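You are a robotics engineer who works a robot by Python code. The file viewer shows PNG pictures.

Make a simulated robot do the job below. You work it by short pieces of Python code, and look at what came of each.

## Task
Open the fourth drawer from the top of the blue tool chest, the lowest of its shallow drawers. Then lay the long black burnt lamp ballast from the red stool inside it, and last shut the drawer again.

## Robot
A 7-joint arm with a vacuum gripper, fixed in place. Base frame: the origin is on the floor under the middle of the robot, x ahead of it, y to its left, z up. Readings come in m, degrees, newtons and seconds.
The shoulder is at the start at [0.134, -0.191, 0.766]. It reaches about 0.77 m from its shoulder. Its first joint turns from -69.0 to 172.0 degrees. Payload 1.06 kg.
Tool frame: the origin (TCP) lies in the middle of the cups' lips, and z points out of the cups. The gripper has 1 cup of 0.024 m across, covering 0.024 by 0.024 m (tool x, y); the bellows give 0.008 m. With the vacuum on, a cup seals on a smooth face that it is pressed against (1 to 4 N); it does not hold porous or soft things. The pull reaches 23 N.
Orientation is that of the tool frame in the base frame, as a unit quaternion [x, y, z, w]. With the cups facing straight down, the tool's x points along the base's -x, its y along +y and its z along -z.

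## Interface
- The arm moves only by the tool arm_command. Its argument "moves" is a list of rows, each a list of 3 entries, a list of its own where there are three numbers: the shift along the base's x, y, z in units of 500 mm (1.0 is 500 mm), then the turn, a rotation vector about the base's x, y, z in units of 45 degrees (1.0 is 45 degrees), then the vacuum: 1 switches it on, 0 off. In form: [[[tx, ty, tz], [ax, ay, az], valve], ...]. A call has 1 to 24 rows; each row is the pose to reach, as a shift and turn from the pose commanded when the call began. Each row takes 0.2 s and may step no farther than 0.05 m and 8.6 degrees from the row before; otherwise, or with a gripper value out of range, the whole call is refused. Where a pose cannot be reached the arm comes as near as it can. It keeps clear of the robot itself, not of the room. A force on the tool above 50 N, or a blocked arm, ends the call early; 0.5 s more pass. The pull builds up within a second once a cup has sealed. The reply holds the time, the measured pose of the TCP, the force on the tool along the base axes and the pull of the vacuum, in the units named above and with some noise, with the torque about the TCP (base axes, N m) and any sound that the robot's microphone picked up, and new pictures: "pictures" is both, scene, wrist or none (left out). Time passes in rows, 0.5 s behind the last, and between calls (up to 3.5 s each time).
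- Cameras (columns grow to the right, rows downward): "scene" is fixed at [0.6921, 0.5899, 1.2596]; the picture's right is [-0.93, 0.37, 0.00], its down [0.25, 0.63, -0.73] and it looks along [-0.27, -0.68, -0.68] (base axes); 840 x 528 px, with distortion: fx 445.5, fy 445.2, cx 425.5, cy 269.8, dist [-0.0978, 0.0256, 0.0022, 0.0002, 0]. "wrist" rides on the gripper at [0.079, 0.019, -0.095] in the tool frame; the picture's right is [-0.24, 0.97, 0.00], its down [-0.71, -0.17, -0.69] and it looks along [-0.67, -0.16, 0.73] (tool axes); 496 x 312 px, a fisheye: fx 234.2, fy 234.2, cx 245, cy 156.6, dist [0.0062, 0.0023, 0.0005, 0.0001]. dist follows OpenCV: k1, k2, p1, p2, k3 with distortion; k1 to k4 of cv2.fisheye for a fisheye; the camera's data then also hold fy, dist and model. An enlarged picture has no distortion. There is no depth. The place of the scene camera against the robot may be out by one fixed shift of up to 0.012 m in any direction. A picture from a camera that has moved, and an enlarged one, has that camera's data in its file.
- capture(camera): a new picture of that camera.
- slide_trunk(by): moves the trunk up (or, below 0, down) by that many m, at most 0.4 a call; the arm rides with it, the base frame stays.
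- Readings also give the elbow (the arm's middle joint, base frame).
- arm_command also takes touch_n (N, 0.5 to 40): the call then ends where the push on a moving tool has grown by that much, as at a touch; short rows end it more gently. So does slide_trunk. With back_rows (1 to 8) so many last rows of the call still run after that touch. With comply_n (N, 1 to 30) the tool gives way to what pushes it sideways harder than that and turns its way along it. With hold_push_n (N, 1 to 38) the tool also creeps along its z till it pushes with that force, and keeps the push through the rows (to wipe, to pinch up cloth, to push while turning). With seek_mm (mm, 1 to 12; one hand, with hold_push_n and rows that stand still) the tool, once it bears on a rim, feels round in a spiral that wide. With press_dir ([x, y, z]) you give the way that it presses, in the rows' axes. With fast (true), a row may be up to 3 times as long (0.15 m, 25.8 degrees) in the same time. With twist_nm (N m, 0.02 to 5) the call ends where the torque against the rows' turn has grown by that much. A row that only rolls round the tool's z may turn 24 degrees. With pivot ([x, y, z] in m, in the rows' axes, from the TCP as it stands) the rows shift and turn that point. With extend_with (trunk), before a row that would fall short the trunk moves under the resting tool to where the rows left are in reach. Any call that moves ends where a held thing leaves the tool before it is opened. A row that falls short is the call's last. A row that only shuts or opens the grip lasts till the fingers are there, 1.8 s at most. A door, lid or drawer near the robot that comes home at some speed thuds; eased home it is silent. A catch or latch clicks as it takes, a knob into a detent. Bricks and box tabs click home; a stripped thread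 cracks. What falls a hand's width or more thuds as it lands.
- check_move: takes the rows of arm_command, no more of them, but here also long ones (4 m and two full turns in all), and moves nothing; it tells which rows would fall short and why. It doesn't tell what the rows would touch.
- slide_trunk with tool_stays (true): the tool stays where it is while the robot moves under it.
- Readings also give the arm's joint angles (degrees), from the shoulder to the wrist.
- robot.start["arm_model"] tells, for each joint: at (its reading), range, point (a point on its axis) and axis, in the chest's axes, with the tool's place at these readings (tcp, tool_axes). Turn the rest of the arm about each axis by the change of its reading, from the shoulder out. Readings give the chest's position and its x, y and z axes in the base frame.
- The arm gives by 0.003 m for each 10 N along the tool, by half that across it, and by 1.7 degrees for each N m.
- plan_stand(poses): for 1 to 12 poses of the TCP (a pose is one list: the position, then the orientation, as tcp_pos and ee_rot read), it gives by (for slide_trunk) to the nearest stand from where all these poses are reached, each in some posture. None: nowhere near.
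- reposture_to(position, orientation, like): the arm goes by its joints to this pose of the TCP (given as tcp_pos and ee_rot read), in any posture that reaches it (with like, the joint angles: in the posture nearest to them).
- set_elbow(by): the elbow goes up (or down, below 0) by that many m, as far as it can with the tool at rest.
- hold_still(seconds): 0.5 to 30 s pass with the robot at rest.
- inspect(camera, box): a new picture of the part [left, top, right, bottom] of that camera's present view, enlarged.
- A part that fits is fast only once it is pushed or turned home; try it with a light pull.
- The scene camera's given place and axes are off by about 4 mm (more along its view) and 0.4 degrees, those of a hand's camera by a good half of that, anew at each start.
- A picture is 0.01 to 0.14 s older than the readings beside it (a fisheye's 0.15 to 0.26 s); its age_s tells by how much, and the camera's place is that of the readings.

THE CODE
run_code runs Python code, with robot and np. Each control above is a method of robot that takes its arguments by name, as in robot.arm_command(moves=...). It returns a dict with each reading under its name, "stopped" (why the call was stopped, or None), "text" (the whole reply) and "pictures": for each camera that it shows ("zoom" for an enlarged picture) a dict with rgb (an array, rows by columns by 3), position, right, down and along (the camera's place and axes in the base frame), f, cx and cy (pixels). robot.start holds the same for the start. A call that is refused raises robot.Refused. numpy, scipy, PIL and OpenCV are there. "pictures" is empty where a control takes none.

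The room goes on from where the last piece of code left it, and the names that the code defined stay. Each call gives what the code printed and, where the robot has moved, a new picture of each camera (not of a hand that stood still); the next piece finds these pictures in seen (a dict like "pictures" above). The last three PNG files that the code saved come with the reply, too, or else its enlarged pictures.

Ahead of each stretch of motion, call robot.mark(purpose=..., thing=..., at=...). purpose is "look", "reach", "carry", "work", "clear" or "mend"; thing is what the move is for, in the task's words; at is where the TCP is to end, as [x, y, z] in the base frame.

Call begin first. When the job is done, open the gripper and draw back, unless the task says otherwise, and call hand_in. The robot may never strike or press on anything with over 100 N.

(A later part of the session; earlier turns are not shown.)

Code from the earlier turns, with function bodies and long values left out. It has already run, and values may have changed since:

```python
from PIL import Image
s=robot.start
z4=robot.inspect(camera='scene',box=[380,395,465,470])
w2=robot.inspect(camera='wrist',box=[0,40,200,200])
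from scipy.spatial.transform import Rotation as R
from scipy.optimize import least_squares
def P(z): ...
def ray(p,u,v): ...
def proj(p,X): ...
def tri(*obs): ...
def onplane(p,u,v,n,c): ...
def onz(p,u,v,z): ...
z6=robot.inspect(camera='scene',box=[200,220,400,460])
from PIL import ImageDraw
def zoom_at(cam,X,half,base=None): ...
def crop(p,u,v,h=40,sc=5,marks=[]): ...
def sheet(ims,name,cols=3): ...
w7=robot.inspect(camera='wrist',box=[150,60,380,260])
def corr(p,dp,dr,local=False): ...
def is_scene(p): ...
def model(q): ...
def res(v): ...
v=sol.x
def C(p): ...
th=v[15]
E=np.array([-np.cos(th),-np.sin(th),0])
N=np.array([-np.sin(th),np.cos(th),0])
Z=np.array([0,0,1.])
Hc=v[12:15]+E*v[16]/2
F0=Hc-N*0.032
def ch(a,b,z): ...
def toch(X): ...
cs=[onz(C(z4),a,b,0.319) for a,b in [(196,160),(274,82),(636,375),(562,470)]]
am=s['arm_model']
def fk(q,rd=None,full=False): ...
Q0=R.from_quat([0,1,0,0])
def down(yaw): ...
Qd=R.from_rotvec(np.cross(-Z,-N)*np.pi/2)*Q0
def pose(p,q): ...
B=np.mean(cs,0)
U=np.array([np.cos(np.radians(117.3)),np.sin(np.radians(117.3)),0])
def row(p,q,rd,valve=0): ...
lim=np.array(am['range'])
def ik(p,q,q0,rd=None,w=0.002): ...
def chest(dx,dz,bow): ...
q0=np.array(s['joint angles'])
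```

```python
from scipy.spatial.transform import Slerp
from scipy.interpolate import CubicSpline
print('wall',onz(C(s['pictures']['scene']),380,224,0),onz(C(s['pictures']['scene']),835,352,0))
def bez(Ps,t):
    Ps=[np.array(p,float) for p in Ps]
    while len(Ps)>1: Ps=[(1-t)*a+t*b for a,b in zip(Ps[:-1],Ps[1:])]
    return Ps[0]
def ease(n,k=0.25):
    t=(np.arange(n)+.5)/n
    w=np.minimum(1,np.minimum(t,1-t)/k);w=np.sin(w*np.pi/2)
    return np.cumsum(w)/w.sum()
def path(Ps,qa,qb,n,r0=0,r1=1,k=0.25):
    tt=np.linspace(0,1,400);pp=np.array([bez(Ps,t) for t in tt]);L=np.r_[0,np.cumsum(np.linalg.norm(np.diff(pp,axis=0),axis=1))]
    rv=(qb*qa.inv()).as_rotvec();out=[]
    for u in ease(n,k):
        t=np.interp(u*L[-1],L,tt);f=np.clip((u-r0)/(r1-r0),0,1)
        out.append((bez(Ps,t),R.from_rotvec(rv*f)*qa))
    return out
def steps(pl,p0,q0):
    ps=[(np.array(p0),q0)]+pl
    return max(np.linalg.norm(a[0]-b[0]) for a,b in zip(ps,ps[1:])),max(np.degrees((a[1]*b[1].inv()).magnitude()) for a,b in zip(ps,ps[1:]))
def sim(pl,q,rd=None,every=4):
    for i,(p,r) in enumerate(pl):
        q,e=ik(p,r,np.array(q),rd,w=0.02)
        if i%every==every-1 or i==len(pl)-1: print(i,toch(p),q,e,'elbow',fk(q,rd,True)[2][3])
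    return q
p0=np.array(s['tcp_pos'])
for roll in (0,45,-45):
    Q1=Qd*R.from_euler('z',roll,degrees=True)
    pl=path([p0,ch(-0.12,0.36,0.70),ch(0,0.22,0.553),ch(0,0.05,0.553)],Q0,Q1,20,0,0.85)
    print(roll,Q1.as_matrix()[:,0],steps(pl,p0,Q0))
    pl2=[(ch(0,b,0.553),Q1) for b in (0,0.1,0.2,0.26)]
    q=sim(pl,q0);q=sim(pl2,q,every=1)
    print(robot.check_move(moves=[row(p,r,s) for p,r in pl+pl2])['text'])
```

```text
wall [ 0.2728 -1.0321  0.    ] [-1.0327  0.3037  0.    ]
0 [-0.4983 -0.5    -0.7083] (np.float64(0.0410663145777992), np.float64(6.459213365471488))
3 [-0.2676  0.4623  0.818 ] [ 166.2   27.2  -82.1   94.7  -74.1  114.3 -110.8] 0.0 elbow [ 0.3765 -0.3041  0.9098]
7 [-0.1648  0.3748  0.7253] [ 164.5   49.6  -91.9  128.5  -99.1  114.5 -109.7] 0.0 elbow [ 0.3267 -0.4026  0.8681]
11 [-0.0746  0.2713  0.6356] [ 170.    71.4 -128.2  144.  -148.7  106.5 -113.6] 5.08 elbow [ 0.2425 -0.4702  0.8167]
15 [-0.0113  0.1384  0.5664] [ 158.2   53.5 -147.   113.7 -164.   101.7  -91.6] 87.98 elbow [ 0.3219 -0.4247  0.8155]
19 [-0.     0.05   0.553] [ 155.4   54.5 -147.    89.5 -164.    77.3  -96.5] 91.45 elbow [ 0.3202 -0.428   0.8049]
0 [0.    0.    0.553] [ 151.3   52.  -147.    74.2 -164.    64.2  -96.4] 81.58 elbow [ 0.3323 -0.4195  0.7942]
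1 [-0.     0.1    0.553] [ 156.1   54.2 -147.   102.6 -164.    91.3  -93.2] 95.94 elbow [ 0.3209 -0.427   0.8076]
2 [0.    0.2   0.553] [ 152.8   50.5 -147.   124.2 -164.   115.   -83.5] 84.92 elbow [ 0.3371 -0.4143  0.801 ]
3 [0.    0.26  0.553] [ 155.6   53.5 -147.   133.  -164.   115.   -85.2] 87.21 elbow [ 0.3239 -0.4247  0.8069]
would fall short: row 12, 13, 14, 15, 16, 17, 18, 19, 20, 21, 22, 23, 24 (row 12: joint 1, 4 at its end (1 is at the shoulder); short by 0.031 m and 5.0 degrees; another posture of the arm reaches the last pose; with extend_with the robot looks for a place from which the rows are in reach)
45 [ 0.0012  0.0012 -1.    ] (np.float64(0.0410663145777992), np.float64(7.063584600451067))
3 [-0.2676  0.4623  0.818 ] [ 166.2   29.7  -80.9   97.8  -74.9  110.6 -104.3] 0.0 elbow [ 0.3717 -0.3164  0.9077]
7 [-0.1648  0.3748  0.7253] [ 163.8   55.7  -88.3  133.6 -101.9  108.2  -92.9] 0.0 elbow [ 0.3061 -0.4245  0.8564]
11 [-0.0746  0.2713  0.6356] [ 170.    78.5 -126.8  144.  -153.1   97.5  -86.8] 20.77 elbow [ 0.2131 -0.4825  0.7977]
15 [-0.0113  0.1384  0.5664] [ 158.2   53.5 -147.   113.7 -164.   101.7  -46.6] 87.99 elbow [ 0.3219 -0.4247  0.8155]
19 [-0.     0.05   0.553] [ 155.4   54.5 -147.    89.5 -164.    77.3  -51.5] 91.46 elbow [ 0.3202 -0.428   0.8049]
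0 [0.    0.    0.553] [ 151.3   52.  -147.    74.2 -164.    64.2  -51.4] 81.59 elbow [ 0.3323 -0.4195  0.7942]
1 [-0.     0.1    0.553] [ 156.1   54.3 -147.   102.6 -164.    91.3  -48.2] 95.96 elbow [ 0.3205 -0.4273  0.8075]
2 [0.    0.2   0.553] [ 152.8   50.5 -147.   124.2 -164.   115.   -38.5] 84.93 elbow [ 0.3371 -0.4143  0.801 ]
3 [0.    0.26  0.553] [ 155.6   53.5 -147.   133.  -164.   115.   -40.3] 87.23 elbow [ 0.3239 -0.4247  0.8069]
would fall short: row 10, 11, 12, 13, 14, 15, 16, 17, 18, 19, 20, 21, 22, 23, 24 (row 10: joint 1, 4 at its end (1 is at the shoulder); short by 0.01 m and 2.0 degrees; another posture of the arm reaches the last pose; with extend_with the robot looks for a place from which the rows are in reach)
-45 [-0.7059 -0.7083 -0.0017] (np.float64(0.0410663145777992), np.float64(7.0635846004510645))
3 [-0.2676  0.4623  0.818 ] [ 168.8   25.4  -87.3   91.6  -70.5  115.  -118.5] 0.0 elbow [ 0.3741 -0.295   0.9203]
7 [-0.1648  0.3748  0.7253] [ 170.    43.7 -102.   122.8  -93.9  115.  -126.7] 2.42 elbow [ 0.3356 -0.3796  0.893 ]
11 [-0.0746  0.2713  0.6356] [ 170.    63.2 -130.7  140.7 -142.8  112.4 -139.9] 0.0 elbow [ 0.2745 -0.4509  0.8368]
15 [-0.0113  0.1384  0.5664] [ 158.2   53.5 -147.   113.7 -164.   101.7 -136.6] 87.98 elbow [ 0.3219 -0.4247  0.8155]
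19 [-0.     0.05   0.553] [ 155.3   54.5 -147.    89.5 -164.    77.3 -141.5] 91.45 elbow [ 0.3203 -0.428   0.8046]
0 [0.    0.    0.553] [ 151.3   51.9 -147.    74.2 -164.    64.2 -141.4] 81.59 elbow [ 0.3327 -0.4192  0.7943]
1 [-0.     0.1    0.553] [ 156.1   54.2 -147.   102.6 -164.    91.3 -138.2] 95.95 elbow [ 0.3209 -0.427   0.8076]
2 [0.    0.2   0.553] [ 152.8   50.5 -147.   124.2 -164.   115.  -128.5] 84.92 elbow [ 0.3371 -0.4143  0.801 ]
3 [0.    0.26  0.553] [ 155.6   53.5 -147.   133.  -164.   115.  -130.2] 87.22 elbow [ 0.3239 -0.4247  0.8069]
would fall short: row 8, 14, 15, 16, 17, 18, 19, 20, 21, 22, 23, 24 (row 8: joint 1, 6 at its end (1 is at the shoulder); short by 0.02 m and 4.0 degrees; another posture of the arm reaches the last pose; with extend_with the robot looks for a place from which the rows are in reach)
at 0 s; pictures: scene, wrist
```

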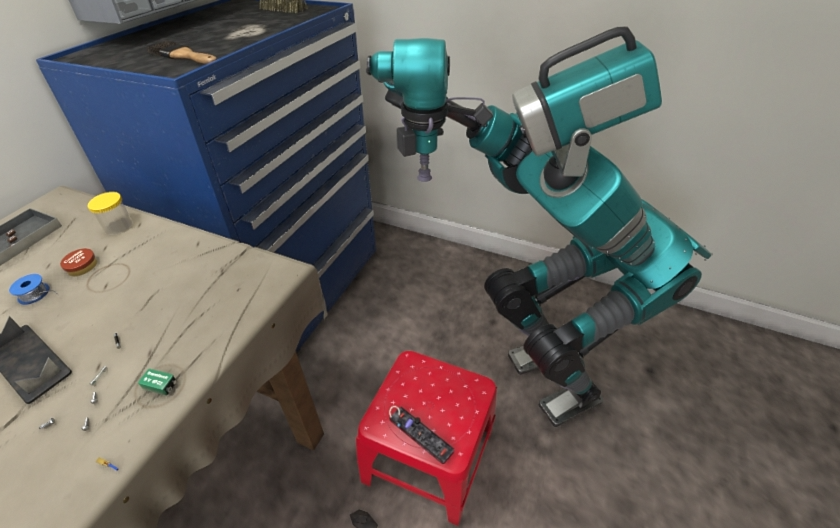

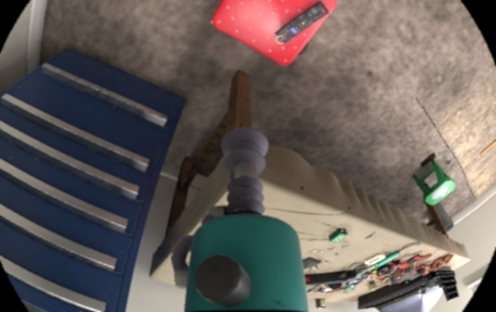

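```python
rng=np.random.default_rng(0)
def swivel(q,rd=None):
    _,_,pp,_=fk(q,rd,True);sh,el,wr=pp[1],pp[3],pp[5]
    d=(wr-sh)/np.linalg.norm(wr-sh);dn=-Z+d*d[2];dn/=np.linalg.norm(dn);rt=np.cross(dn,d)
    return np.degrees(np.arctan2((el-sh)@rt,(el-sh)@dn))
def iks(p,q,sw,q0,rd=None):
    Rt=q.as_matrix()
    def f(x):
        a,b=fk(x,rd)
        return np.r_[(a-p)*1000,R.from_matrix(b@Rt.T).as_rotvec()*300,((swivel(x,rd)-sw+180)%360-180)*1]
    so=least_squares(f,np.clip(q0,lim[:,0]+.01,lim[:,1]-.01),bounds=(lim[:,0],lim[:,1]),max_nfev=40)
    return np.round(so.x,0),round(float(np.linalg.norm(so.fun)),1)
print('start swivel',swivel(q0))
keys={'A':(ch(0,0,.553),Qd,None),'B':(ch(0,.22,.553),Qd,None),'A2':(ch(-.1,0,.553),Qd,None),'B2':(ch(-.1,.22,.553),Qd,None),'C':(B+.02*U,down(0),chest(.04,-.069,10)),'D':(ch(0,.13,.54),down(-72),None),'Dup':(ch(0,.13,.68),down(-72),None)}
for k,(p,r,rd) in keys.items():
    for sw in (30,60,90,120):
        best=[]
        for g in ([60,30,-sw,80,-90,50,-90],[60,30,-sw,80,90,-50,90]):
            x,e=iks(p,r,sw,np.array(g,float),rd);best.append((x,e))
        print(k,sw,best,np.round(fk(best[0][0],rd,True)[2][3],2))
```

```text
start swivel 92.40957853639544
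A 30 [(array([  42.,   64.,   17.,   84., -164.,   30., -172.]), 105.9), (array([ 55.,  32.,  12.,  73., -62., -26.,  46.]), 0.0)] [ 0.15 -0.47  0.64]
A 60 [(array([  42.,   65.,   16.,   84., -164.,   30., -172.]), 97.6), (array([ 51.,  51., -11.,  74., -52., -41.,  65.]), 0.0)] [ 0.15 -0.47  0.64]
A 90 [(array([ 157.,   56., -147.,   80., -164.,   63., -101.]), 97.3), (array([ 66.,  69., -48.,  76., -40., -54.,  84.]), 0.0)] [ 0.31 -0.43  0.81]
A 120 [(array([ 154.,   54., -147.,   77., -164.,   64.,  -98.]), 85.1), (array([ 128.,   73., -133.,   79.,  -26.,  -64.,  103.]), 0.0)] [ 0.32 -0.43  0.8 ]
B 30 [(array([ -19.,  130.,   23.,  132., -164.,  115.,  -79.]), 130.8), (array([ 20.,  14.,  12., 120., -65., -42.,  37.]), 0.0)] [ 0.33 -0.42  0.83]
B 60 [(array([ 157.,   54., -147.,  130., -164.,  115.,  -87.]), 112.1), (array([ 13.,  40.,  -0., 121., -61., -65.,  54.]), 0.0)] [ 0.32 -0.43  0.81]
B 90 [(array([ 156.,   53., -147.,  129., -164.,  115.,  -86.]), 94.9), (array([ 14.,  67., -17., 122., -51., -86.,  72.]), 0.0)] [ 0.33 -0.42  0.81]
B 120 [(array([ 154.,   52., -147.,  128., -164.,  115.,  -85.]), 84.8), (array([ 124.,   83., -142.,  125.,  -36., -104.,   94.]), 0.0)] [ 0.33 -0.42  0.8 ]
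A2 30 [(array([ 149.,   49., -136.,   77., -164.,   68., -104.]), 122.9), (array([ 67.,  30.,  -5.,  66., -63., -37.,  49.]), 0.0)] [ 0.35 -0.41  0.79]
A2 60 [(array([ 150.,   45., -144.,   76., -164.,   69.,  -96.]), 96.9), (array([ 72.,  48., -35.,  69., -47., -52.,  64.]), 0.0)] [ 0.36 -0.39  0.8 ]
A2 90 [(array([ 150.,   42., -147.,   75., -164.,   69.,  -92.]), 71.1), (array([ 95.,  60., -80.,  72., -30., -63.,  81.]), 0.0)] [ 0.37 -0.38  0.8 ]
A2 120 [(array([ 148.,   41., -147.,   73., -164.,   69.,  -91.]), 49.0), (array([ 131.,   58., -136.,   75.,  -13.,  -70.,  100.]), 0.0)] [ 0.37 -0.38  0.79]
B2 30 [(array([ 151.,   45., -139.,  123., -164.,  115.,  -88.]), 111.0), (array([ 36.,  24., -11., 113., -66., -65.,  38.]), 0.0)] [ 0.36 -0.39  0.8 ]
B2 60 [(array([ 151.,   42., -143.,  123., -164.,  115.,  -85.]), 83.4), (array([ 45.,  49., -36., 115., -53., -87.,  53.]), 0.0)] [ 0.37 -0.38  0.8 ]
B2 90 [(array([ 152.,   40., -147.,  122., -164.,  115.,  -81.]), 56.0), (array([  83.,   66.,  -87.,  118.,  -36., -106.,   74.]), 0.0)] [ 0.37 -0.37  0.81]
B2 120 [(array([ 151.,   39., -147.,  122., -164.,  115.,  -80.]), 30.7), (array([ 133.,   60., -147.,  122.,  -16., -115.,   98.]), 4.4)] [ 0.38 -0.37  0.8 ]
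C 30 [(array([  97.,  -19.,  -45.,   56., -163.,   97., -132.]), 0.0), (array([ 99., -16., -72.,  69.,  36., -97.,  74.]), 0.0)] [ 0.37 -0.07  0.5 ]
C 60 [(array([ 111.,  -14.,  -72.,   50., -132.,   86., -121.]), 0.0), (array([113., -11., -91.,  73.,  57., -86.,  85.]), 0.0)] [ 0.41 -0.09  0.54]
C 90 [(array([ 127.,  -15., -103.,   46.,  -99.,   72., -115.]), 0.0), (array([ 128.,  -12., -109.,   75.,   76.,  -72.,   92.]), 0.0)] [ 0.44 -0.09  0.6 ]
C 120 [(array([ 141.,  -22., -136.,   48.,  -61.,   55., -117.]), 0.0), (array([ 142.,  -19., -126.,   75.,   95.,  -56.,   94.]), 0.0)] [ 0.44 -0.06  0.65]
D 30 [(array([  73.,   52.,   14.,   74., -139.,  115., -131.]), 14.5), (array([  70.,   54.,   -0.,   94.,   56., -115.,   76.]), 14.5)] [ 0.24 -0.43  0.62]
D 60 [(array([  74.,   63.,   -3.,   72., -122.,  106., -123.]), 0.0), (array([  70.,   65.,  -11.,   96.,   68., -106.,   83.]), 0.0)] [ 0.22 -0.46  0.66]
D 90 [(array([ 114.,   79.,  -71.,   70.,  -93.,   86., -117.]), 0.0), (array([111.,  81., -69.,  97.,  86., -86.,  87.]), 0.0)] [ 0.22 -0.48  0.74]
D 120 [(array([ 170.,   73., -147.,   70.,  -72.,   72., -119.]), 9.7), (array([ 170.,   77., -139.,   96.,   96.,  -74.,   87.]), 13.1)] [ 0.23 -0.48  0.8 ]
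Dup 30 [(array([ 110.,   73.,  -33.,   69., -110.,  115., -120.]), 34.9), (array([ 105.,   75.,  -33.,   95.,   83., -115.,   87.]), 34.8)] [ 0.24 -0.48  0.74]
Dup 60 [(array([ 116.,   74.,  -40.,   68., -108.,  115., -120.]), 6.1), (array([ 110.,   76.,  -40.,   95.,   85., -115.,   87.]), 6.0)] [ 0.24 -0.48  0.75]
Dup 90 [(array([ 170.,   76., -115.,   67.,  -86.,  101., -118.]), 2.7), (array([ 170.,   79., -111.,   94.,   97., -101.,   87.]), 3.9)] [ 0.22 -0.48  0.81]
Dup 120 [(array([ 170.,   75., -117.,   66.,  -85.,  100., -119.]), 31.8), (array([ 170.,   77., -113.,   93.,   98., -101.,   87.]), 33.1)] [ 0.23 -0.48  0.81]
at 0 s; pictures: none, as the robot has not moved
```

```python
print('knee',tri((C(s['pictures']['scene']),510,295),(C(w2),315,90)))
Q1=Qd*R.from_euler('z',-135.1,degrees=True);print(Q1.as_matrix())
def body(q,rd=None):
    p,Rt,pp,ax=fk(q,rd,True)
    S={'cup':(p-0.008*Rt[:,2],0.013),'box':(p+Rt@[-0.03,0,-0.07],0.025),'cam':(p+Rt@[0.085,0.02,-0.10],0.022),'flange':(p-0.11*Rt[:,2],0.04),'wrist':(pp[5],0.055),'side':(pp[5]-0.07*ax[5],0.03),'fore':((pp[4]+pp[5])/2,0.05),'elbow':(pp[3],0.065)}
    return S
def boxd(X,lo,hi): return np.linalg.norm(np.maximum(0,np.maximum(np.array(lo)-X,X-np.array(hi))))
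def clear(q,rd=None,opened=0.0):
    obs={'chest':([-.33,-.5,0],[.33,.033,.98]),'bench':([-2,-.5,0],[-.42,.345,.72]),'wall':([.5,-3,0],[1,3,3])}
    if opened: obs['drawer']=([-.31,0,.51],[.31,opened+.033,.62])
    out={}
    for on,(lo,hi) in obs.items():
        out[on]=min((round(float(boxd(toch(c),lo,hi)-r),3),k) for k,(c,r) in body(q,rd).items())
    return out
def jpath(qa,qb,rd=None,opened=0,n=10):
    qa=np.array(qa,float);qb=np.array(qb,float);a=fk(qa,rd)[0];b=fk(qb,rd)[0]
    for t in np.linspace(0,1,n+1):
        q=qa+(qb-qa)*t;p,Rt=fk(q,rd);u=np.clip((p-a)@(b-a)/((b-a)@(b-a)),0,1)
        print(round(t,2),np.round(p,3),np.round(toch(p),3),'dev',round(float(np.linalg.norm(p-a-u*(b-a))),3),clear(q,rd,opened))
for sw in (35,50):
    qt,e=iks(ch(0,.065,.553),Q1,sw,np.array([50,35,5,90,-60,-35,-85.]));print(qt,e)
    jpath(q0,qt)
```

```text
knee (array([ 0.1666, -0.115 ,  0.3661]), [0.0043, 0.0043])
[[ 0.0001 -0.7059  0.7083]
 [ 0.0001 -0.7083 -0.7059]
 [ 1.      0.0001 -0.    ]]
[ 42.  30.  12.  91. -56. -35. -94.] 0.0
0.0 [0.46  0.001 0.869] [-0.327  0.506  0.869] dev 0.0 {'chest': (0.29, 'elbow'), 'bench': (0.231, 'cup'), 'wall': (0.543, 'elbow')}
0.1 [0.476 0.045 0.848] [-0.37   0.526  0.848] dev 0.052 {'chest': (0.265, 'elbow'), 'bench': (0.214, 'box'), 'wall': (0.554, 'elbow')}
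0.2 [0.497 0.074 0.848] [-0.405  0.532  0.848] dev 0.085 {'chest': (0.249, 'elbow'), 'bench': (0.188, 'box'), 'wall': (0.556, 'elbow')}
0.3 [0.532 0.078 0.858] [-0.432  0.51   0.858] dev 0.106 {'chest': (0.242, 'elbow'), 'bench': (0.148, 'side'), 'wall': (0.549, 'elbow')}
0.4 [0.581 0.051 0.864] [-0.448  0.456  0.864] dev 0.131 {'chest': (0.234, 'side'), 'bench': (0.1, 'side'), 'wall': (0.532, 'elbow')}
0.5 [ 0.637 -0.009  0.852] [-0.445  0.374  0.852] dev 0.174 {'chest': (0.205, 'side'), 'bench': (0.074, 'box'), 'wall': (0.506, 'elbow')}
0.6 [ 0.686 -0.097  0.813] [-0.417  0.277  0.813] dev 0.209 {'chest': (0.179, 'wrist'), 'bench': (0.048, 'box'), 'wall': (0.473, 'elbow')}
0.7 [ 0.709 -0.206  0.751] [-0.356  0.184  0.751] dev 0.216 {'chest': (0.139, 'box'), 'bench': (0.063, 'cup'), 'wall': (0.433, 'elbow')}
0.8 [ 0.694 -0.325  0.676] [-0.262  0.111  0.676] dev 0.183 {'chest': (0.07, 'cup'), 'bench': (0.151, 'cup'), 'wall': (0.388, 'elbow')}
0.9 [ 0.637 -0.44   0.605] [-0.139  0.07   0.605] dev 0.108 {'chest': (0.031, 'cup'), 'bench': (0.271, 'cup'), 'wall': (0.34, 'elbow')}
1.0 [ 0.543 -0.542  0.554] [-0.001  0.065  0.554] dev 0.0 {'chest': (0.027, 'cup'), 'bench': (0.365, 'wrist'), 'wall': (0.292, 'elbow')}
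[ 38.  41.   3.  91. -54. -43. -83.] 0.0
0.0 [0.46  0.001 0.869] [-0.327  0.506  0.869] dev 0.0 {'chest': (0.29, 'elbow'), 'bench': (0.231, 'cup'), 'wall': (0.543, 'elbow')}
0.1 [0.483 0.04  0.843] [-0.371  0.518  0.843] dev 0.053 {'chest': (0.262, 'elbow'), 'bench': (0.204, 'box'), 'wall': (0.55, 'elbow')}
0.2 [0.511 0.065 0.836] [-0.408  0.515  0.836] dev 0.088 {'chest': (0.243, 'elbow'), 'bench': (0.167, 'box'), 'wall': (0.547, 'elbow')}
0.3 [0.552 0.064 0.836] [-0.436  0.486  0.836] dev 0.116 {'chest': (0.234, 'elbow'), 'bench': (0.125, 'box'), 'wall': (0.534, 'elbow')}
0.4 [0.604 0.033 0.83 ] [-0.451  0.427  0.83 ] dev 0.152 {'chest': (0.216, 'side'), 'bench': (0.076, 'box'), 'wall': (0.511, 'elbow')}
0.5 [ 0.658 -0.029  0.806] [-0.445  0.345  0.806] dev 0.192 {'chest': (0.19, 'side'), 'bench': (0.037, 'box'), 'wall': (0.479, 'elbow')}
0.6 [ 0.698 -0.118  0.761] [-0.411  0.254  0.761] dev 0.218 {'chest': (0.171, 'wrist'), 'bench': (0.029, 'cup'), 'wall': (0.44, 'elbow')}
0.7 [ 0.711 -0.225  0.699] [-0.345  0.169  0.699] dev 0.215 {'chest': (0.127, 'cup'), 'bench': (0.07, 'cup'), 'wall': (0.395, 'elbow')}
0.8 [ 0.688 -0.338  0.633] [-0.248  0.106  0.633] dev 0.175 {'chest': (0.065, 'cup'), 'bench': (0.165, 'cup'), 'wall': (0.347, 'elbow')}
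0.9 [ 0.628 -0.447  0.578] [-0.129  0.071  0.578] dev 0.101 {'chest': (0.033, 'cup'), 'bench': (0.281, 'cup'), 'wall': (0.299, 'elbow')}
1.0 [ 0.542 -0.54   0.547] [-0.001  0.067  0.547] dev 0.0 {'chest': (0.029, 'cup'), 'bench': (0.365, 'wrist'), 'wall': (0.252, 'elbow')}
at 0 s; pictures: none, as the robot has not moved
```

```python
def jsum(qa,qb,rd=None,opened=0,n=20):
    qa=np.array(qa,float);qb=np.array(qb,float);a=fk(qa,rd)[0];b=fk(qb,rd)[0];dev=0;cl={};L=0;pr=a;zmin=9
    for t in np.linspace(0,1,n+1):
        q=qa+(qb-qa)*t;p,Rt=fk(q,rd);u=np.clip((p-a)@(b-a)/((b-a)@(b-a)),0,1)
        dev=max(dev,np.linalg.norm(p-a-u*(b-a)));L+=np.linalg.norm(p-pr);pr=p;zmin=min(zmin,p[2])
        for k,c in clear(q,rd,opened).items(): cl[k]=min(cl.get(k,(9,'')),c)
    return 'dev %.3f len %.2f zmin %.3f'%(dev,L,zmin),cl
for a in (0.08,0,-0.08):
    g=np.array([50,35,5,90,-60,-35,-85.])
    for sw in (15,35,55,75,90,105,120):
        qt,e=iks(ch(a,.07,.553),Q1,sw,g);g=qt
        print(a,sw,qt,e,*jsum(q0,qt))
```

```text
0.08 15 [  43.   16.   34.   95.  -37.  -18. -130.] 0.0 dev 0.220 len 1.05 zmin 0.551 {'chest': (0.021, 'cup'), 'bench': (0.103, 'side'), 'wall': (0.331, 'elbow')}
0.08 35 [ 34.  28.  26.  92. -54. -23. -97.] 0.0 dev 0.221 len 0.98 zmin 0.552 {'chest': (0.024, 'cup'), 'bench': (0.065, 'box'), 'wall': (0.266, 'elbow')}
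0.08 55 [ 25.  41.  19.  92. -57. -33. -77.] 0.0 dev 0.231 len 0.96 zmin 0.555 {'chest': (0.027, 'cup'), 'bench': (0.034, 'cup'), 'wall': (0.212, 'elbow')}
0.08 75 [ 17.  55.  11.  92. -54. -44. -62.] 0.0 dev 0.240 len 0.94 zmin 0.540 {'chest': (0.028, 'cup'), 'bench': (0.009, 'cup'), 'wall': (0.178, 'elbow')}
0.08 90 [ 11.  66.   6.  93. -50. -52. -52.] 0.0 dev 0.240 len 0.93 zmin 0.532 {'chest': (0.028, 'cup'), 'bench': (0.006, 'cup'), 'wall': (0.168, 'elbow')}
0.08 105 [  4.  77.   2.  94. -45. -60. -42.] 0.0 dev 0.240 len 0.92 zmin 0.521 {'chest': (0.027, 'cup'), 'bench': (0.007, 'cup'), 'wall': (0.171, 'elbow')}
0.08 120 [-28.  88.  22.  95. -39. -67. -32.] 0.0 dev 0.231 len 0.92 zmin 0.501 {'chest': (0.023, 'cup'), 'bench': (0.018, 'cup'), 'wall': (0.169, 'elbow')}
0 15 [  47.   16.   23.   92.  -55.  -25. -112.] 0.0 dev 0.216 len 0.99 zmin 0.548 {'chest': (0.027, 'cup'), 'bench': (0.081, 'box'), 'wall': (0.351, 'elbow')}
0 35 [ 41.  30.  12.  92. -56. -36. -94.] 0.0 dev 0.216 len 0.94 zmin 0.553 {'chest': (0.028, 'cup'), 'bench': (0.047, 'box'), 'wall': (0.288, 'elbow')}
0 55 [ 37.  45.   1.  93. -52. -47. -80.] 0.0 dev 0.219 len 0.90 zmin 0.560 {'chest': (0.028, 'cup'), 'bench': (0.029, 'cup'), 'wall': (0.24, 'elbow')}
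0 75 [ 36.  60. -13.  94. -46. -57. -67.] 0.0 dev 0.222 len 0.87 zmin 0.554 {'chest': (0.03, 'cup'), 'bench': (0.007, 'cup'), 'wall': (0.213, 'elbow')}
0 90 [ 42.  71. -29.  95. -41. -65. -57.] 0.0 dev 0.224 len 0.86 zmin 0.555 {'chest': (0.03, 'cup'), 'bench': (0.0, 'cup'), 'wall': (0.209, 'elbow')}
0 105 [ 71.  80. -68.  96. -34. -71. -46.] 0.0 dev 0.230 len 0.86 zmin 0.551 {'chest': (0.029, 'cup'), 'bench': (-0.007, 'cup'), 'wall': (0.219, 'elbow')}
0 120 [ 135.   79. -141.   97.  -27.  -77.  -36.] 0.0 dev 0.233 len 0.85 zmin 0.557 {'chest': (0.022, 'cup'), 'bench': (0.006, 'cup'), 'wall': (0.242, 'elbow')}
-0.08 15 [  54.   16.   11.   87.  -64.  -35. -104.] 0.0 dev 0.220 len 0.96 zmin 0.550 {'chest': (0.032, 'cup'), 'bench': (0.05, 'box'), 'wall': (0.38, 'elbow')}
-0.08 35 [ 52.  31.  -3.  88. -57. -47. -92.] 0.0 dev 0.218 len 0.90 zmin 0.559 {'chest': (0.03, 'cup'), 'bench': (0.032, 'box'), 'wall': (0.325, 'elbow')}
-0.08 55 [ 53.  45. -19.  89. -49. -58. -81.] 0.0 dev 0.219 len 0.87 zmin 0.552 {'chest': (0.032, 'cup'), 'bench': (0.015, 'cup'), 'wall': (0.287, 'elbow')}
-0.08 75 [ 62.  59. -42.  90. -40. -68. -68.] 0.0 dev 0.222 len 0.85 zmin 0.548 {'chest': (0.032, 'cup'), 'bench': (0.003, 'cup'), 'wall': (0.267, 'elbow')}
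-0.08 90 [ 80.  67. -69.  92. -33. -75. -58.] 0.0 dev 0.223 len 0.83 zmin 0.555 {'chest': (0.032, 'cup'), 'bench': (-0.006, 'cup'), 'wall': (0.269, 'elbow')}
-0.08 105 [ 109.   69. -107.   93.  -25.  -80.  -48.] 0.0 dev 0.227 len 0.83 zmin 0.554 {'chest': (0.031, 'cup'), 'bench': (-0.01, 'cup'), 'wall': (0.285, 'elbow')}
-0.08 120 [ 135.   65. -142.   95.  -16.  -84.  -37.] 0.0 dev 0.231 len 0.84 zmin 0.553 {'chest': (0.029, 'cup'), 'bench': (-0.013, 'cup'), 'wall': (0.309, 'elbow')}
at 0 s; pictures: none, as the robot has not moved
```

```python
qt,e=iks(ch(0,.05,.553),Q1,50,np.array([50,35,5,90,-60,-35,-85.]));print(qt,e)
def opt_path(qa,qb,Ps,rd=None,n=12,wp=300):
    qa=np.array(qa,float);qb=np.array(qb,float)
    tt=np.linspace(0,1,n+1)[1:-1]
    def cur(x,t): return bez([qa,x[:7],x[7:14],x[14:],qb],t)
    lin=np.concatenate([qa+(qb-qa)*k/4 for k in (1,2,3)])
    def f(x):
        r=[(fk(cur(x,t),rd)[0]-bez(Ps,t))*wp for t in tt]
        over=[np.maximum(0,np.maximum(lim[:,0]+6-cur(x,t),cur(x,t)-lim[:,1]+6)) for t in tt]
        return np.r_[np.concatenate(r),(x-lin)*0.15,np.concatenate(over)]
    x=least_squares(f,lin).x
    return lambda t:cur(x,t)
Ps=[p0,ch(-0.2,0.36,0.72),ch(-0.02,0.19,0.56),ch(0,0.05,0.553)]
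cv=opt_path(q0,qt,Ps)
for t in np.linspace(0,1,11):
    q=cv(t);p,Rt=fk(q);print(round(t,1),np.round(q),np.round(toch(p),3),np.round(Rt[:,2],2),round(swivel(q)),clear(q))
def to_poses(cv,n,pend,qend,rd=None,k=0.2):
    out=[];pe,Re=fk(cv(1),rd);dp=pend-pe;dr=(qend*R.from_matrix(Re).inv()).as_rotvec()
    for t in ease(n,k):
        p,Rt=fk(cv(t),rd);out.append((p+dp*t,R.from_rotvec(dr*t)*R.from_matrix(Rt)))
    return out
pl=to_poses(cv,24,ch(0,.05,.553),Q1);print(steps(pl,p0,Q0))
print(robot.check_move(moves=[row(p,r,s) for p,r in pl])['text'])
rest=[(ch(0,0,.553),Q1),(ch(0,.22,.553),Q1),(ch(0,.27,.553),Q1),(B+[0,-.1,.2],down(-63)),(B+.02*U,down(-63))]
print(robot.check_move(moves=[row(p,r,s) for p,r in to_poses(cv,19,ch(0,.05,.553),Q1)+rest])['text'])
```

```text
[ 41.  42.   2.  88. -54. -42. -82.] 0.0
0.0 [ 167.   14.  -79.   72.  -65.  115. -114.] [-0.327  0.506  0.869] [ 0. -0. -1.] 92 {'chest': (0.29, 'elbow'), 'bench': (0.231, 'cup'), 'wall': (0.543, 'elbow')}
0.1 [ 135.   28.  -55.   79.  -55.  111. -111.] [-0.289  0.466  0.822] [-0.44  0.47 -0.77] 56 {'chest': (0.222, 'elbow'), 'bench': (0.166, 'box'), 'wall': (0.509, 'elbow')}
0.2 [ 107.   35.  -33.   84.  -47.  106. -108.] [-0.248  0.415  0.78 ] [-0.52  0.78 -0.34] 39 {'chest': (0.156, 'side'), 'bench': (0.152, 'box'), 'wall': (0.448, 'elbow')}
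0.3 [  81.   38.  -14.   87.  -41.   98. -104.] [-0.207  0.366  0.737] [-0.33  0.94  0.03] 33 {'chest': (0.113, 'wrist'), 'bench': (0.201, 'box'), 'wall': (0.381, 'elbow')}
0.4 [  60.   39.    2.   90.  -38.   87. -101.] [-0.168  0.321  0.696] [0.01 0.97 0.24] 34 {'chest': (0.109, 'wrist'), 'bench': (0.245, 'cup'), 'wall': (0.319, 'elbow')}
0.5 [ 43.  38.  15.  93. -37.  73. -98.] [-0.129  0.276  0.658] [0.4  0.87 0.29] 38 {'chest': (0.127, 'wrist'), 'bench': (0.285, 'cup'), 'wall': (0.27, 'elbow')}
0.6 [ 31.  37.  23.  96. -38.  57. -95.] [-0.092  0.23   0.625] [0.72 0.66 0.22] 44 {'chest': (0.151, 'wrist'), 'bench': (0.323, 'cup'), 'wall': (0.236, 'elbow')}
0.7 [ 24.  36.  27.  98. -40.  37. -92.] [-0.058  0.181  0.597] [0.93 0.35 0.1 ] 48 {'chest': (0.139, 'cup'), 'bench': (0.357, 'cup'), 'wall': (0.217, 'elbow')}
0.8 [ 24.  36.  25.  98. -44.  14. -88.] [-0.03   0.132  0.574] [ 1.   -0.01  0.01] 49 {'chest': (0.092, 'cup'), 'bench': (0.383, 'cup'), 'wall': (0.215, 'elbow')}
0.9 [ 29.  38.  17.  96. -49. -13. -85.] [-0.012  0.087  0.556] [ 0.93 -0.37 -0.04] 49 {'chest': (0.049, 'cup'), 'bench': (0.398, 'cup'), 'wall': (0.229, 'elbow')}
1.0 [ 41.  42.   2.  88. -54. -42. -82.] [-0.003  0.052  0.553] [ 0.71 -0.7   0.  ] 50 {'chest': (0.014, 'cup'), 'bench': (0.363, 'wrist'), 'wall': (0.258, 'elbow')}
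(np.float64(0.03835876708578483), np.float64(16.08301532590806))
would fall short: row 17, 18, 19, 20, 21, 22, 23, 24 (row 17: joint 3, 7 at its end (1 is at the shoulder); short by 0.022 m and 10.0 degrees; another posture of the arm reaches the last pose; with extend_with the robot looks for a place from which the rows are in reach)
would fall short: row 13, 14, 15, 16, 17, 18, 19, 20, 21, 22, 23, 24 (row 13: joint 3, 7 at its end (1 is at the shoulder); short by 0.007 m and 3.0 degrees; another posture of the arm reaches the last pose; with extend_with the robot looks for a place from which the rows are in reach)
at 0 s; pictures: scene, wrist
```

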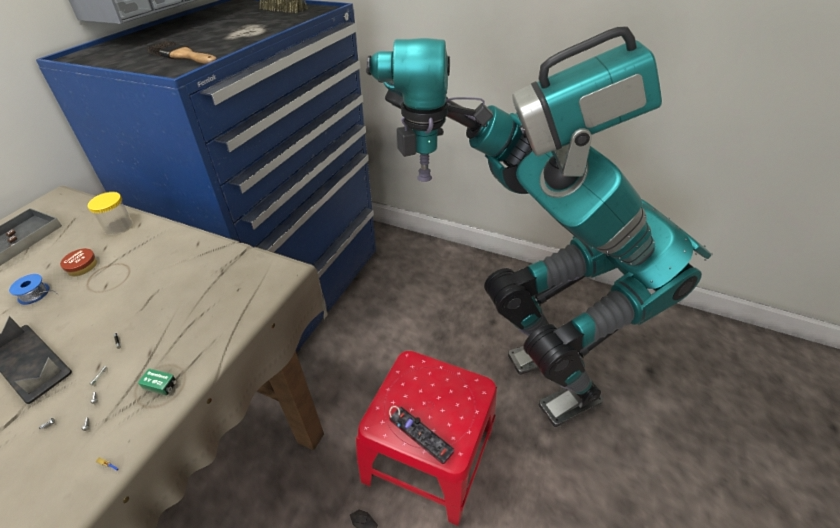

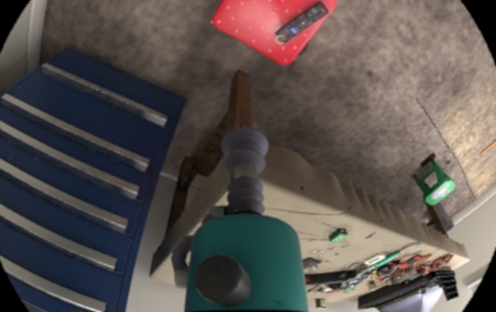

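```python
def jrot(qa,qb,rd=None,n=20):
    Rs=[R.from_matrix(fk(np.array(qa)+(np.array(qb)-qa)*t,rd)[1]) for t in np.linspace(0,1,n+1)]
    return round(sum(np.degrees(np.arccos(np.clip(a.as_matrix()[:,2]@b.as_matrix()[:,2],-1,1))) for a,b in zip(Rs,Rs[1:])))
print('variant 2')
for (a,b,z,yaw) in [(0,.2,.56,0),(-.05,.15,.57,15),(-.1,.18,.58,30),(-.15,.22,.6,45),(-.1,.22,.58,30),(-.2,.25,.62,60)]:
    for sw in (25,45):
        Qm=R.from_euler('z',yaw,degrees=True)*Q1
        qm,e=iks(ch(a,b,z),Qm,sw,np.array([40,30,5,100,-60,-25,-85.]))
        print((a,b,z,yaw),sw,qm,e,*jsum(q0,qm),jrot(q0,qm))
print('variant 1')
qt,e=iks(ch(0,.065,.553),Q1,45,np.array([50,35,5,90,-60,-35,-85.]))
for (a,b,z,tilt) in [(-.1,.3,.62,0),(-.05,.25,.58,0),(-.1,.3,.62,25),(-.15,.35,.68,20),(-.05,.22,.58,25)]:
    Qm=R.from_rotvec(np.cross(-Z,-N)*np.radians(tilt))*down(-45)
    pl=path([p0,ch(a,b,z)],Q0,Qm,12)
    q=q0
    for p,r in pl:q,e=ik(p,r,q,None,0.02)
    print((a,b,z,tilt),q,e,*jsum(q,qt),jrot(q,qt),round(np.linalg.norm(p0-ch(a,b,z)),2),robot.check_move(moves=[row(p,r,s) for p,r in pl])['text'][:80])
```

```text
variant 2
(0, 0.2, 0.56, 0) 25 [  25.   12.   15.  119.  -61.  -39. -106.] 0.0 dev 0.164 len 0.90 zmin 0.564 {'chest': (0.155, 'cup'), 'bench': (0.059, 'box'), 'wall': (0.289, 'elbow')} 244
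(0, 0.2, 0.56, 0) 45 [ 19.  29.   7. 119. -60. -52. -92.] 0.0 dev 0.178 len 0.84 zmin 0.561 {'chest': (0.157, 'cup'), 'bench': (0.035, 'box'), 'wall': (0.223, 'elbow')} 233
(-0.05, 0.15, 0.57, 15) 25 [  33.   18.   15.  113.  -42.  -27. -120.] 0.0 dev 0.153 len 0.85 zmin 0.573 {'chest': (0.112, 'cup'), 'bench': (0.072, 'side'), 'wall': (0.298, 'elbow')} 235
(-0.05, 0.15, 0.57, 15) 45 [ 28.  33.   8. 111. -52. -35. -95.] 0.0 dev 0.164 len 0.79 zmin 0.574 {'chest': (0.111, 'cup'), 'bench': (0.042, 'box'), 'wall': (0.241, 'elbow')} 220
(-0.1, 0.18, 0.58, 30) 25 [  32.   18.   11.  120.  -20.  -23. -142.] 0.0 dev 0.123 len 0.80 zmin 0.577 {'chest': (0.139, 'cup'), 'bench': (0.073, 'side'), 'wall': (0.296, 'elbow')} 235
(-0.1, 0.18, 0.58, 30) 45 [  27.   34.    6.  115.  -45.  -25. -102.] 0.0 dev 0.133 len 0.71 zmin 0.579 {'chest': (0.137, 'cup'), 'bench': (0.051, 'box'), 'wall': (0.236, 'elbow')} 211
(-0.15, 0.22, 0.6, 45) 25 [  33.   19.    8.  131.    7.  -28. -166.] 0.0 dev 0.113 len 0.77 zmin 0.606 {'chest': (0.178, 'cup'), 'bench': (0.092, 'side'), 'wall': (0.297, 'elbow')} 238
(-0.15, 0.22, 0.6, 45) 45 [  28.   36.    1.  123.  -28.  -20. -119.] 0.0 dev 0.092 len 0.61 zmin 0.600 {'chest': (0.181, 'cup'), 'bench': (0.073, 'box'), 'wall': (0.235, 'elbow')} 207
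(-0.1, 0.22, 0.58, 30) 25 [  26.   15.    9.  126.  -28.  -24. -137.] 0.0 dev 0.111 len 0.77 zmin 0.577 {'chest': (0.181, 'cup'), 'bench': (0.072, 'side'), 'wall': (0.285, 'elbow')} 235
(-0.1, 0.22, 0.58, 30) 45 [  21.   31.    5.  122.  -50.  -28. -101.] 0.0 dev 0.126 len 0.69 zmin 0.578 {'chest': (0.181, 'cup'), 'bench': (0.057, 'cup'), 'wall': (0.225, 'elbow')} 213
(-0.2, 0.25, 0.62, 60) 25 [  36.   27.    2.  134.   22.  -30. -172.] 6.6 dev 0.110 len 0.71 zmin 0.621 {'chest': (0.207, 'cup'), 'bench': (0.099, 'side'), 'wall': (0.284, 'elbow')} 231
(-0.2, 0.25, 0.62, 60) 45 [  34.   39.   -4.  129.    1.  -20. -145.] 0.0 dev 0.078 len 0.58 zmin 0.621 {'chest': (0.207, 'cup'), 'bench': (0.087, 'side'), 'wall': (0.247, 'elbow')} 210
variant 1
(-0.1, 0.3, 0.62, 0) [ 143.7   77.4  -91.5  109.5  -86.5   94.9 -102.7] 0.0 dev 0.252 len 0.76 zmin 0.546 {'chest': (0.03, 'cup'), 'bench': (0.081, 'cup'), 'wall': (0.258, 'elbow')} 184 0.4 every row is in reach
(-0.05, 0.25, 0.58, 0) [ 139.5   84.9  -94.   102.5  -89.9   89.1 -117.4] 0.0 dev 0.283 len 0.73 zmin 0.546 {'chest': (0.029, 'cup'), 'bench': (0.099, 'cup'), 'wall': (0.224, 'elbow')} 173 0.48 every row is in reach
(-0.1, 0.3, 0.62, 25) [ 149.5   77.1  -95.1  126.2 -108.1   95.9  -88. ] 0.0 dev 0.265 len 0.84 zmin 0.546 {'chest': (0.03, 'cup'), 'bench': (0.074, 'cup'), 'wall': (0.258, 'elbow')} 197 0.4 every row is in reach
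(-0.15, 0.35, 0.68, 20) [156.1  62.5 -91.4 121.9 -93.4 103.5 -78.3] 0.0 dev 0.225 len 0.87 zmin 0.546 {'chest': (0.03, 'cup'), 'bench': (0.068, 'cup'), 'wall': (0.264, 'elbow')} 210 0.3 every row is in reach
(-0.05, 0.22, 0.58, 25) [ 144.    87.6  -97.2  114.6 -113.4   82.7 -106.6] 0.0 dev 0.297 len 0.77 zmin 0.546 {'chest': (0.03, 'cup'), 'bench': (0.093, 'cup'), 'wall': (0.213, 'elbow')} 177 0.49 every row is in reach
at 0 s; pictures: scene, wrist
```

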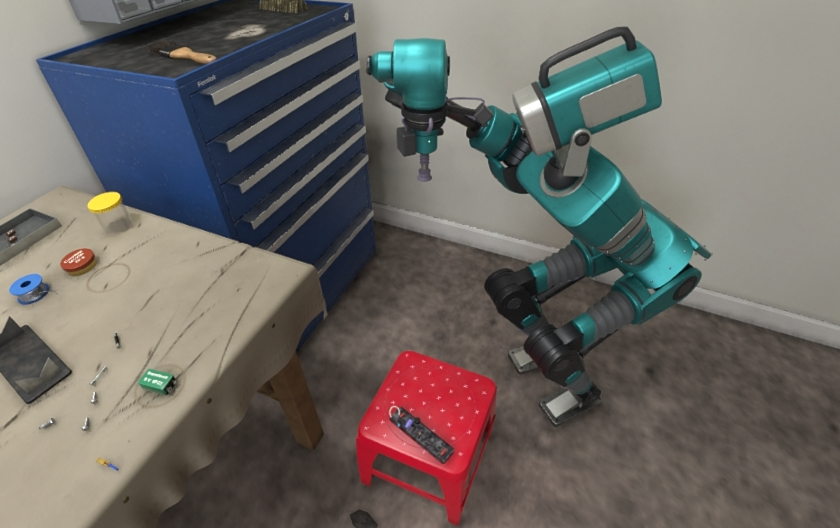

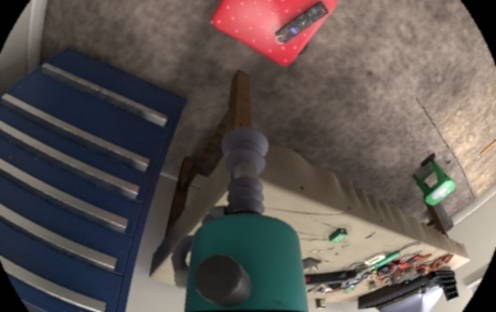

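```python
print('battery',tri((C(z6),103,350),(C(w7),383,399)))
sc0=s['pictures']['scene']
print('screw',tri((C(sc0),86,424),(C(w7),402,422)),tri((C(sc0),94,398),(C(w7),372,424)))
for zz in (0.70,0.71,0.72):
    print(zz,toch(onz(C(z6),460,100,zz)),toch(onz(C(z6),300,50,zz)),toch(onz(C(z6),160,5,zz)))
print(toch([0.7537,0.0478,0.6775]))
Qm=R.from_euler('z',25,degrees=True)*Q1;Pm=ch(-.085,.185,.585)
for sw in (20,35,50,65):
    qm,e=iks(Pm,Qm,sw,np.array([40,30,5,100,-60,-25,-85.]));print(sw,qm,e,*jsum(q0,qm))
qm,e=iks(Pm,Qm,36,np.array([40,30,5,100,-60,-25,-85.]));jpath(q0,qm)
```

```text
battery (array([0.9239, 0.1266, 0.7176]), [0.0002, 0.0002])
screw (array([1.02  , 0.1596, 0.7088]), [0.0003, 0.0003]) (array([1.0141, 0.1193, 0.7097]), [0.0001, 0.0001])
0.7 [-0.4324  0.3315  0.7   ] [-0.4318  0.1577  0.7   ] [-0.4297 -0.0147  0.7   ]
0.71 [-0.4411  0.3393  0.71  ] [-0.4405  0.1685  0.71  ] [-0.4384 -0.0007  0.71  ]
0.72 [-0.4497  0.347   0.72  ] [-0.4491  0.1794  0.72  ] [-0.4471  0.0133  0.72  ]
[-0.5675  0.3315  0.6775]
20 [  33.   13.   13.  123.  -23.  -26. -144.] 0.0 dev 0.125 len 0.83 zmin 0.591 {'chest': (0.145, 'cup'), 'bench': (0.079, 'side'), 'wall': (0.315, 'elbow')}
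35 [  28.   25.    9.  120.  -39.  -28. -116.] 0.0 dev 0.126 len 0.75 zmin 0.589 {'chest': (0.145, 'cup'), 'bench': (0.069, 'box'), 'wall': (0.262, 'elbow')}
50 [ 24.  37.   5. 118. -49. -33. -95.] 0.0 dev 0.140 len 0.71 zmin 0.586 {'chest': (0.146, 'cup'), 'bench': (0.048, 'box'), 'wall': (0.221, 'elbow')}
65 [ 21.  50.   0. 117. -53. -41. -80.] 0.0 dev 0.155 len 0.69 zmin 0.583 {'chest': (0.145, 'cup'), 'bench': (0.032, 'cup'), 'wall': (0.192, 'elbow')}
0.0 [0.46  0.001 0.869] [-0.327  0.506  0.869] dev 0.0 {'chest': (0.29, 'elbow'), 'bench': (0.231, 'cup'), 'wall': (0.543, 'elbow')}
0.1 [0.46  0.048 0.835] [-0.36   0.54   0.835] dev 0.058 {'chest': (0.265, 'elbow'), 'bench': (0.213, 'box'), 'wall': (0.558, 'elbow')}
0.2 [0.458 0.081 0.826] [-0.382  0.565  0.826] dev 0.091 {'chest': (0.25, 'elbow'), 'bench': (0.186, 'fore'), 'wall': (0.561, 'elbow')}
0.3 [0.467 0.092 0.834] [-0.397  0.566  0.834] dev 0.098 {'chest': (0.247, 'elbow'), 'bench': (0.125, 'side'), 'wall': (0.553, 'elbow')}
0.4 [0.494 0.077 0.845] [-0.405  0.536  0.845] dev 0.086 {'chest': (0.254, 'elbow'), 'bench': (0.079, 'side'), 'wall': (0.533, 'elbow')}
0.5 [0.535 0.034 0.844] [-0.403  0.477  0.844] dev 0.085 {'chest': (0.268, 'fore'), 'bench': (0.076, 'side'), 'wall': (0.503, 'elbow')}
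0.6 [ 0.577 -0.033  0.82 ] [-0.386  0.399  0.82 ] dev 0.112 {'chest': (0.248, 'wrist'), 'bench': (0.064, 'box'), 'wall': (0.464, 'elbow')}
0.7 [ 0.607 -0.118  0.772] [-0.347  0.318  0.772] dev 0.128 {'chest': (0.238, 'wrist'), 'bench': (0.081, 'cup'), 'wall': (0.417, 'elbow')}
0.8 [ 0.61  -0.213  0.707] [-0.282  0.249  0.707] dev 0.117 {'chest': (0.207, 'cup'), 'bench': (0.132, 'cup'), 'wall': (0.366, 'elbow')}
0.9 [ 0.58  -0.308  0.639] [-0.193  0.203  0.639] dev 0.073 {'chest': (0.163, 'cup'), 'bench': (0.219, 'cup'), 'wall': (0.312, 'elbow')}
1.0 [ 0.519 -0.397  0.583] [-0.087  0.184  0.583] dev 0.0 {'chest': (0.145, 'cup'), 'bench': (0.323, 'cup'), 'wall': (0.259, 'elbow')}
at 0 s; pictures: none, as the robot has not moved
```

```python
L=lambda x:[float(a) for a in x]
robot.mark(purpose='reach',thing='fourth drawer of the blue tool chest',at=L(ch(0,0,.553)))
r=robot.reposture_to(position=L(Pm),orientation=L(Qm.as_quat()),like=L(qm))
print(r['text'],r['stopped'])
```

```text
t: 4.6
tcp_pos: [0.516, -0.3983, 0.5853]
ee_rot: [0.696, -0.122, 0.697, 0.124]
wrist_force: [0.6, 0.5, 0.1]
moment: [0.01, 0.04, 0.01]
pull: 0.1
joint angles: [18.9, 63.3, -5.9, 117.2, -54.1, -50.4, -67.4]
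elbow: [0.0967, -0.4627, 0.6306]
trunk travel left (down, up): [-0.069, 0.424]
chest position: [0.1208, -0.0002, 0.7807]
chest axes: [[0.6911, 0.0, -0.7227], [0.0, 1.0, -0.0001], [0.7227, 0.0, 0.6911]] None
at 5 s; pictures: scene, wrist
```

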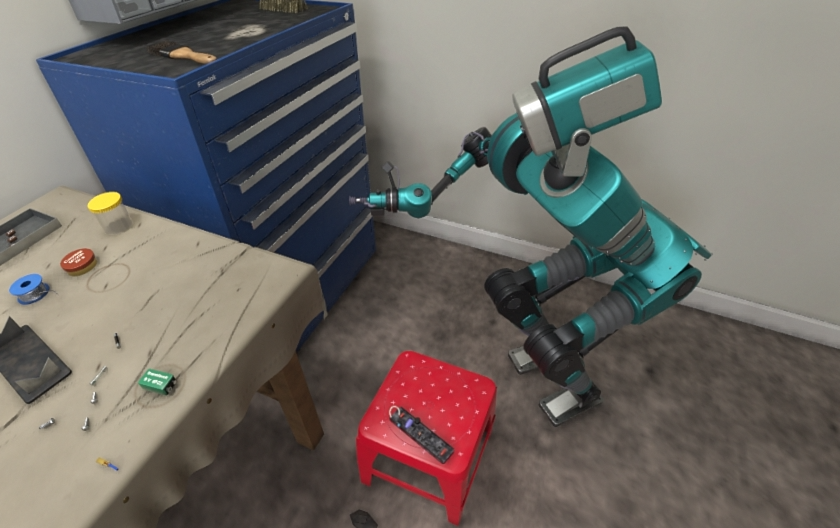

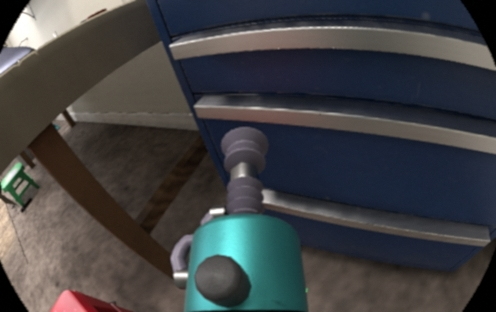

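```python
def overlay(p,lines,name,sc=2):
    p=C(p);im=Image.fromarray(p['rgb']);im=im.resize((im.width*sc,im.height*sc),Image.BICUBIC);d=ImageDraw.Draw(im)
    for a,b in lines:
        uv=(proj(p,np.linspace(a,b,40))+.5)*sc
        for x,y in uv:d.ellipse([x-1,y-1,x+1,y+1],fill='lime')
    im.save(name)
hl=v[16]/2
lines=[(ch(-hl,.032,z),ch(hl,.032,z)) for z in (.591,.4854)]+[(ch(-.31,0,z),ch(.31,0,z)) for z in (.619,.5135)]
wa=robot.inspect(camera='wrist',box=[150,0,330,150])
overlay(wa,lines,'a.png');overlay(seen['wrist'],lines,'b.png')
def cur(r): return np.array(r['tcp_pos']),R.from_quat(r['ee_rot'])
cmd={'tcp_pos':L(Pm),'ee_rot':L(Qm.as_quat())}
pl=path([Pm,ch(-.01,.11,.553),ch(0,.07,.551),ch(0,.018,.551)],Qm,Q1,10,0,0.75)
print(steps(pl,Pm,Qm))
rest=[(ch(0,-.005,.551),Q1),(ch(0,.12,.551),Q1),(ch(0,.22,.551),Q1),(ch(0,.25,.551),Q1),(ch(0,.28,.551),Q1),(ch(0,.31,.551),Q1)]
print(robot.check_move(moves=[row(p,q,cmd) for p,q in pl+rest])['text'])
sim(pl+rest,r['joint angles'],every=2)
```

```text
(np.float64(0.02397332321160398), np.float64(4.047238733871198))
every row is in reach
1 [-0.0671  0.1665  0.5774] [ 19.6  62.2  -5.5 113.9 -53.4 -51.6 -66.9] 0.0 elbow [ 0.0961 -0.4571  0.6256]
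3 [-0.0374  0.131   0.5651] [ 23.5  60.3  -6.2 107.  -51.5 -53.6 -66.9] 0.0 elbow [ 0.1022 -0.4521  0.615 ]
5 [-0.0134  0.0907  0.5556] [ 31.5  57.9  -8.9  98.2 -49.  -54.9 -68.4] 0.0 elbow [ 0.1204 -0.4447  0.6004]
7 [-0.0012  0.0448  0.5513] [ 41.7  56.1 -12.3  86.9 -48.2 -51.3 -68.6] 0.0 elbow [ 0.1489 -0.4385  0.5913]
9 [-0.     0.018  0.551] [ 47.6  55.4 -14.4  79.6 -49.3 -46.6 -67.2] 0.0 elbow [ 0.1666 -0.4358  0.5898]
11 [-0.     0.12   0.551] [ 26.5  52.3  -4.3 103.6 -50.8 -59.8 -73.5] 0.01 elbow [ 0.0987 -0.4289  0.5814]
13 [0.    0.25  0.551] [  9.5  44.8  -5.2 124.5 -62.6 -72.9 -77.2] 0.0 elbow [ 0.0285 -0.4023  0.5763]
15 [0.    0.31  0.551] [  3.9  40.6 -10.3 130.7 -71.4 -77.8 -78.1] 0.0 elbow [-0.0009 -0.384   0.5756]
at 5 s; pictures: scene, wrist, a.png, b.png
```

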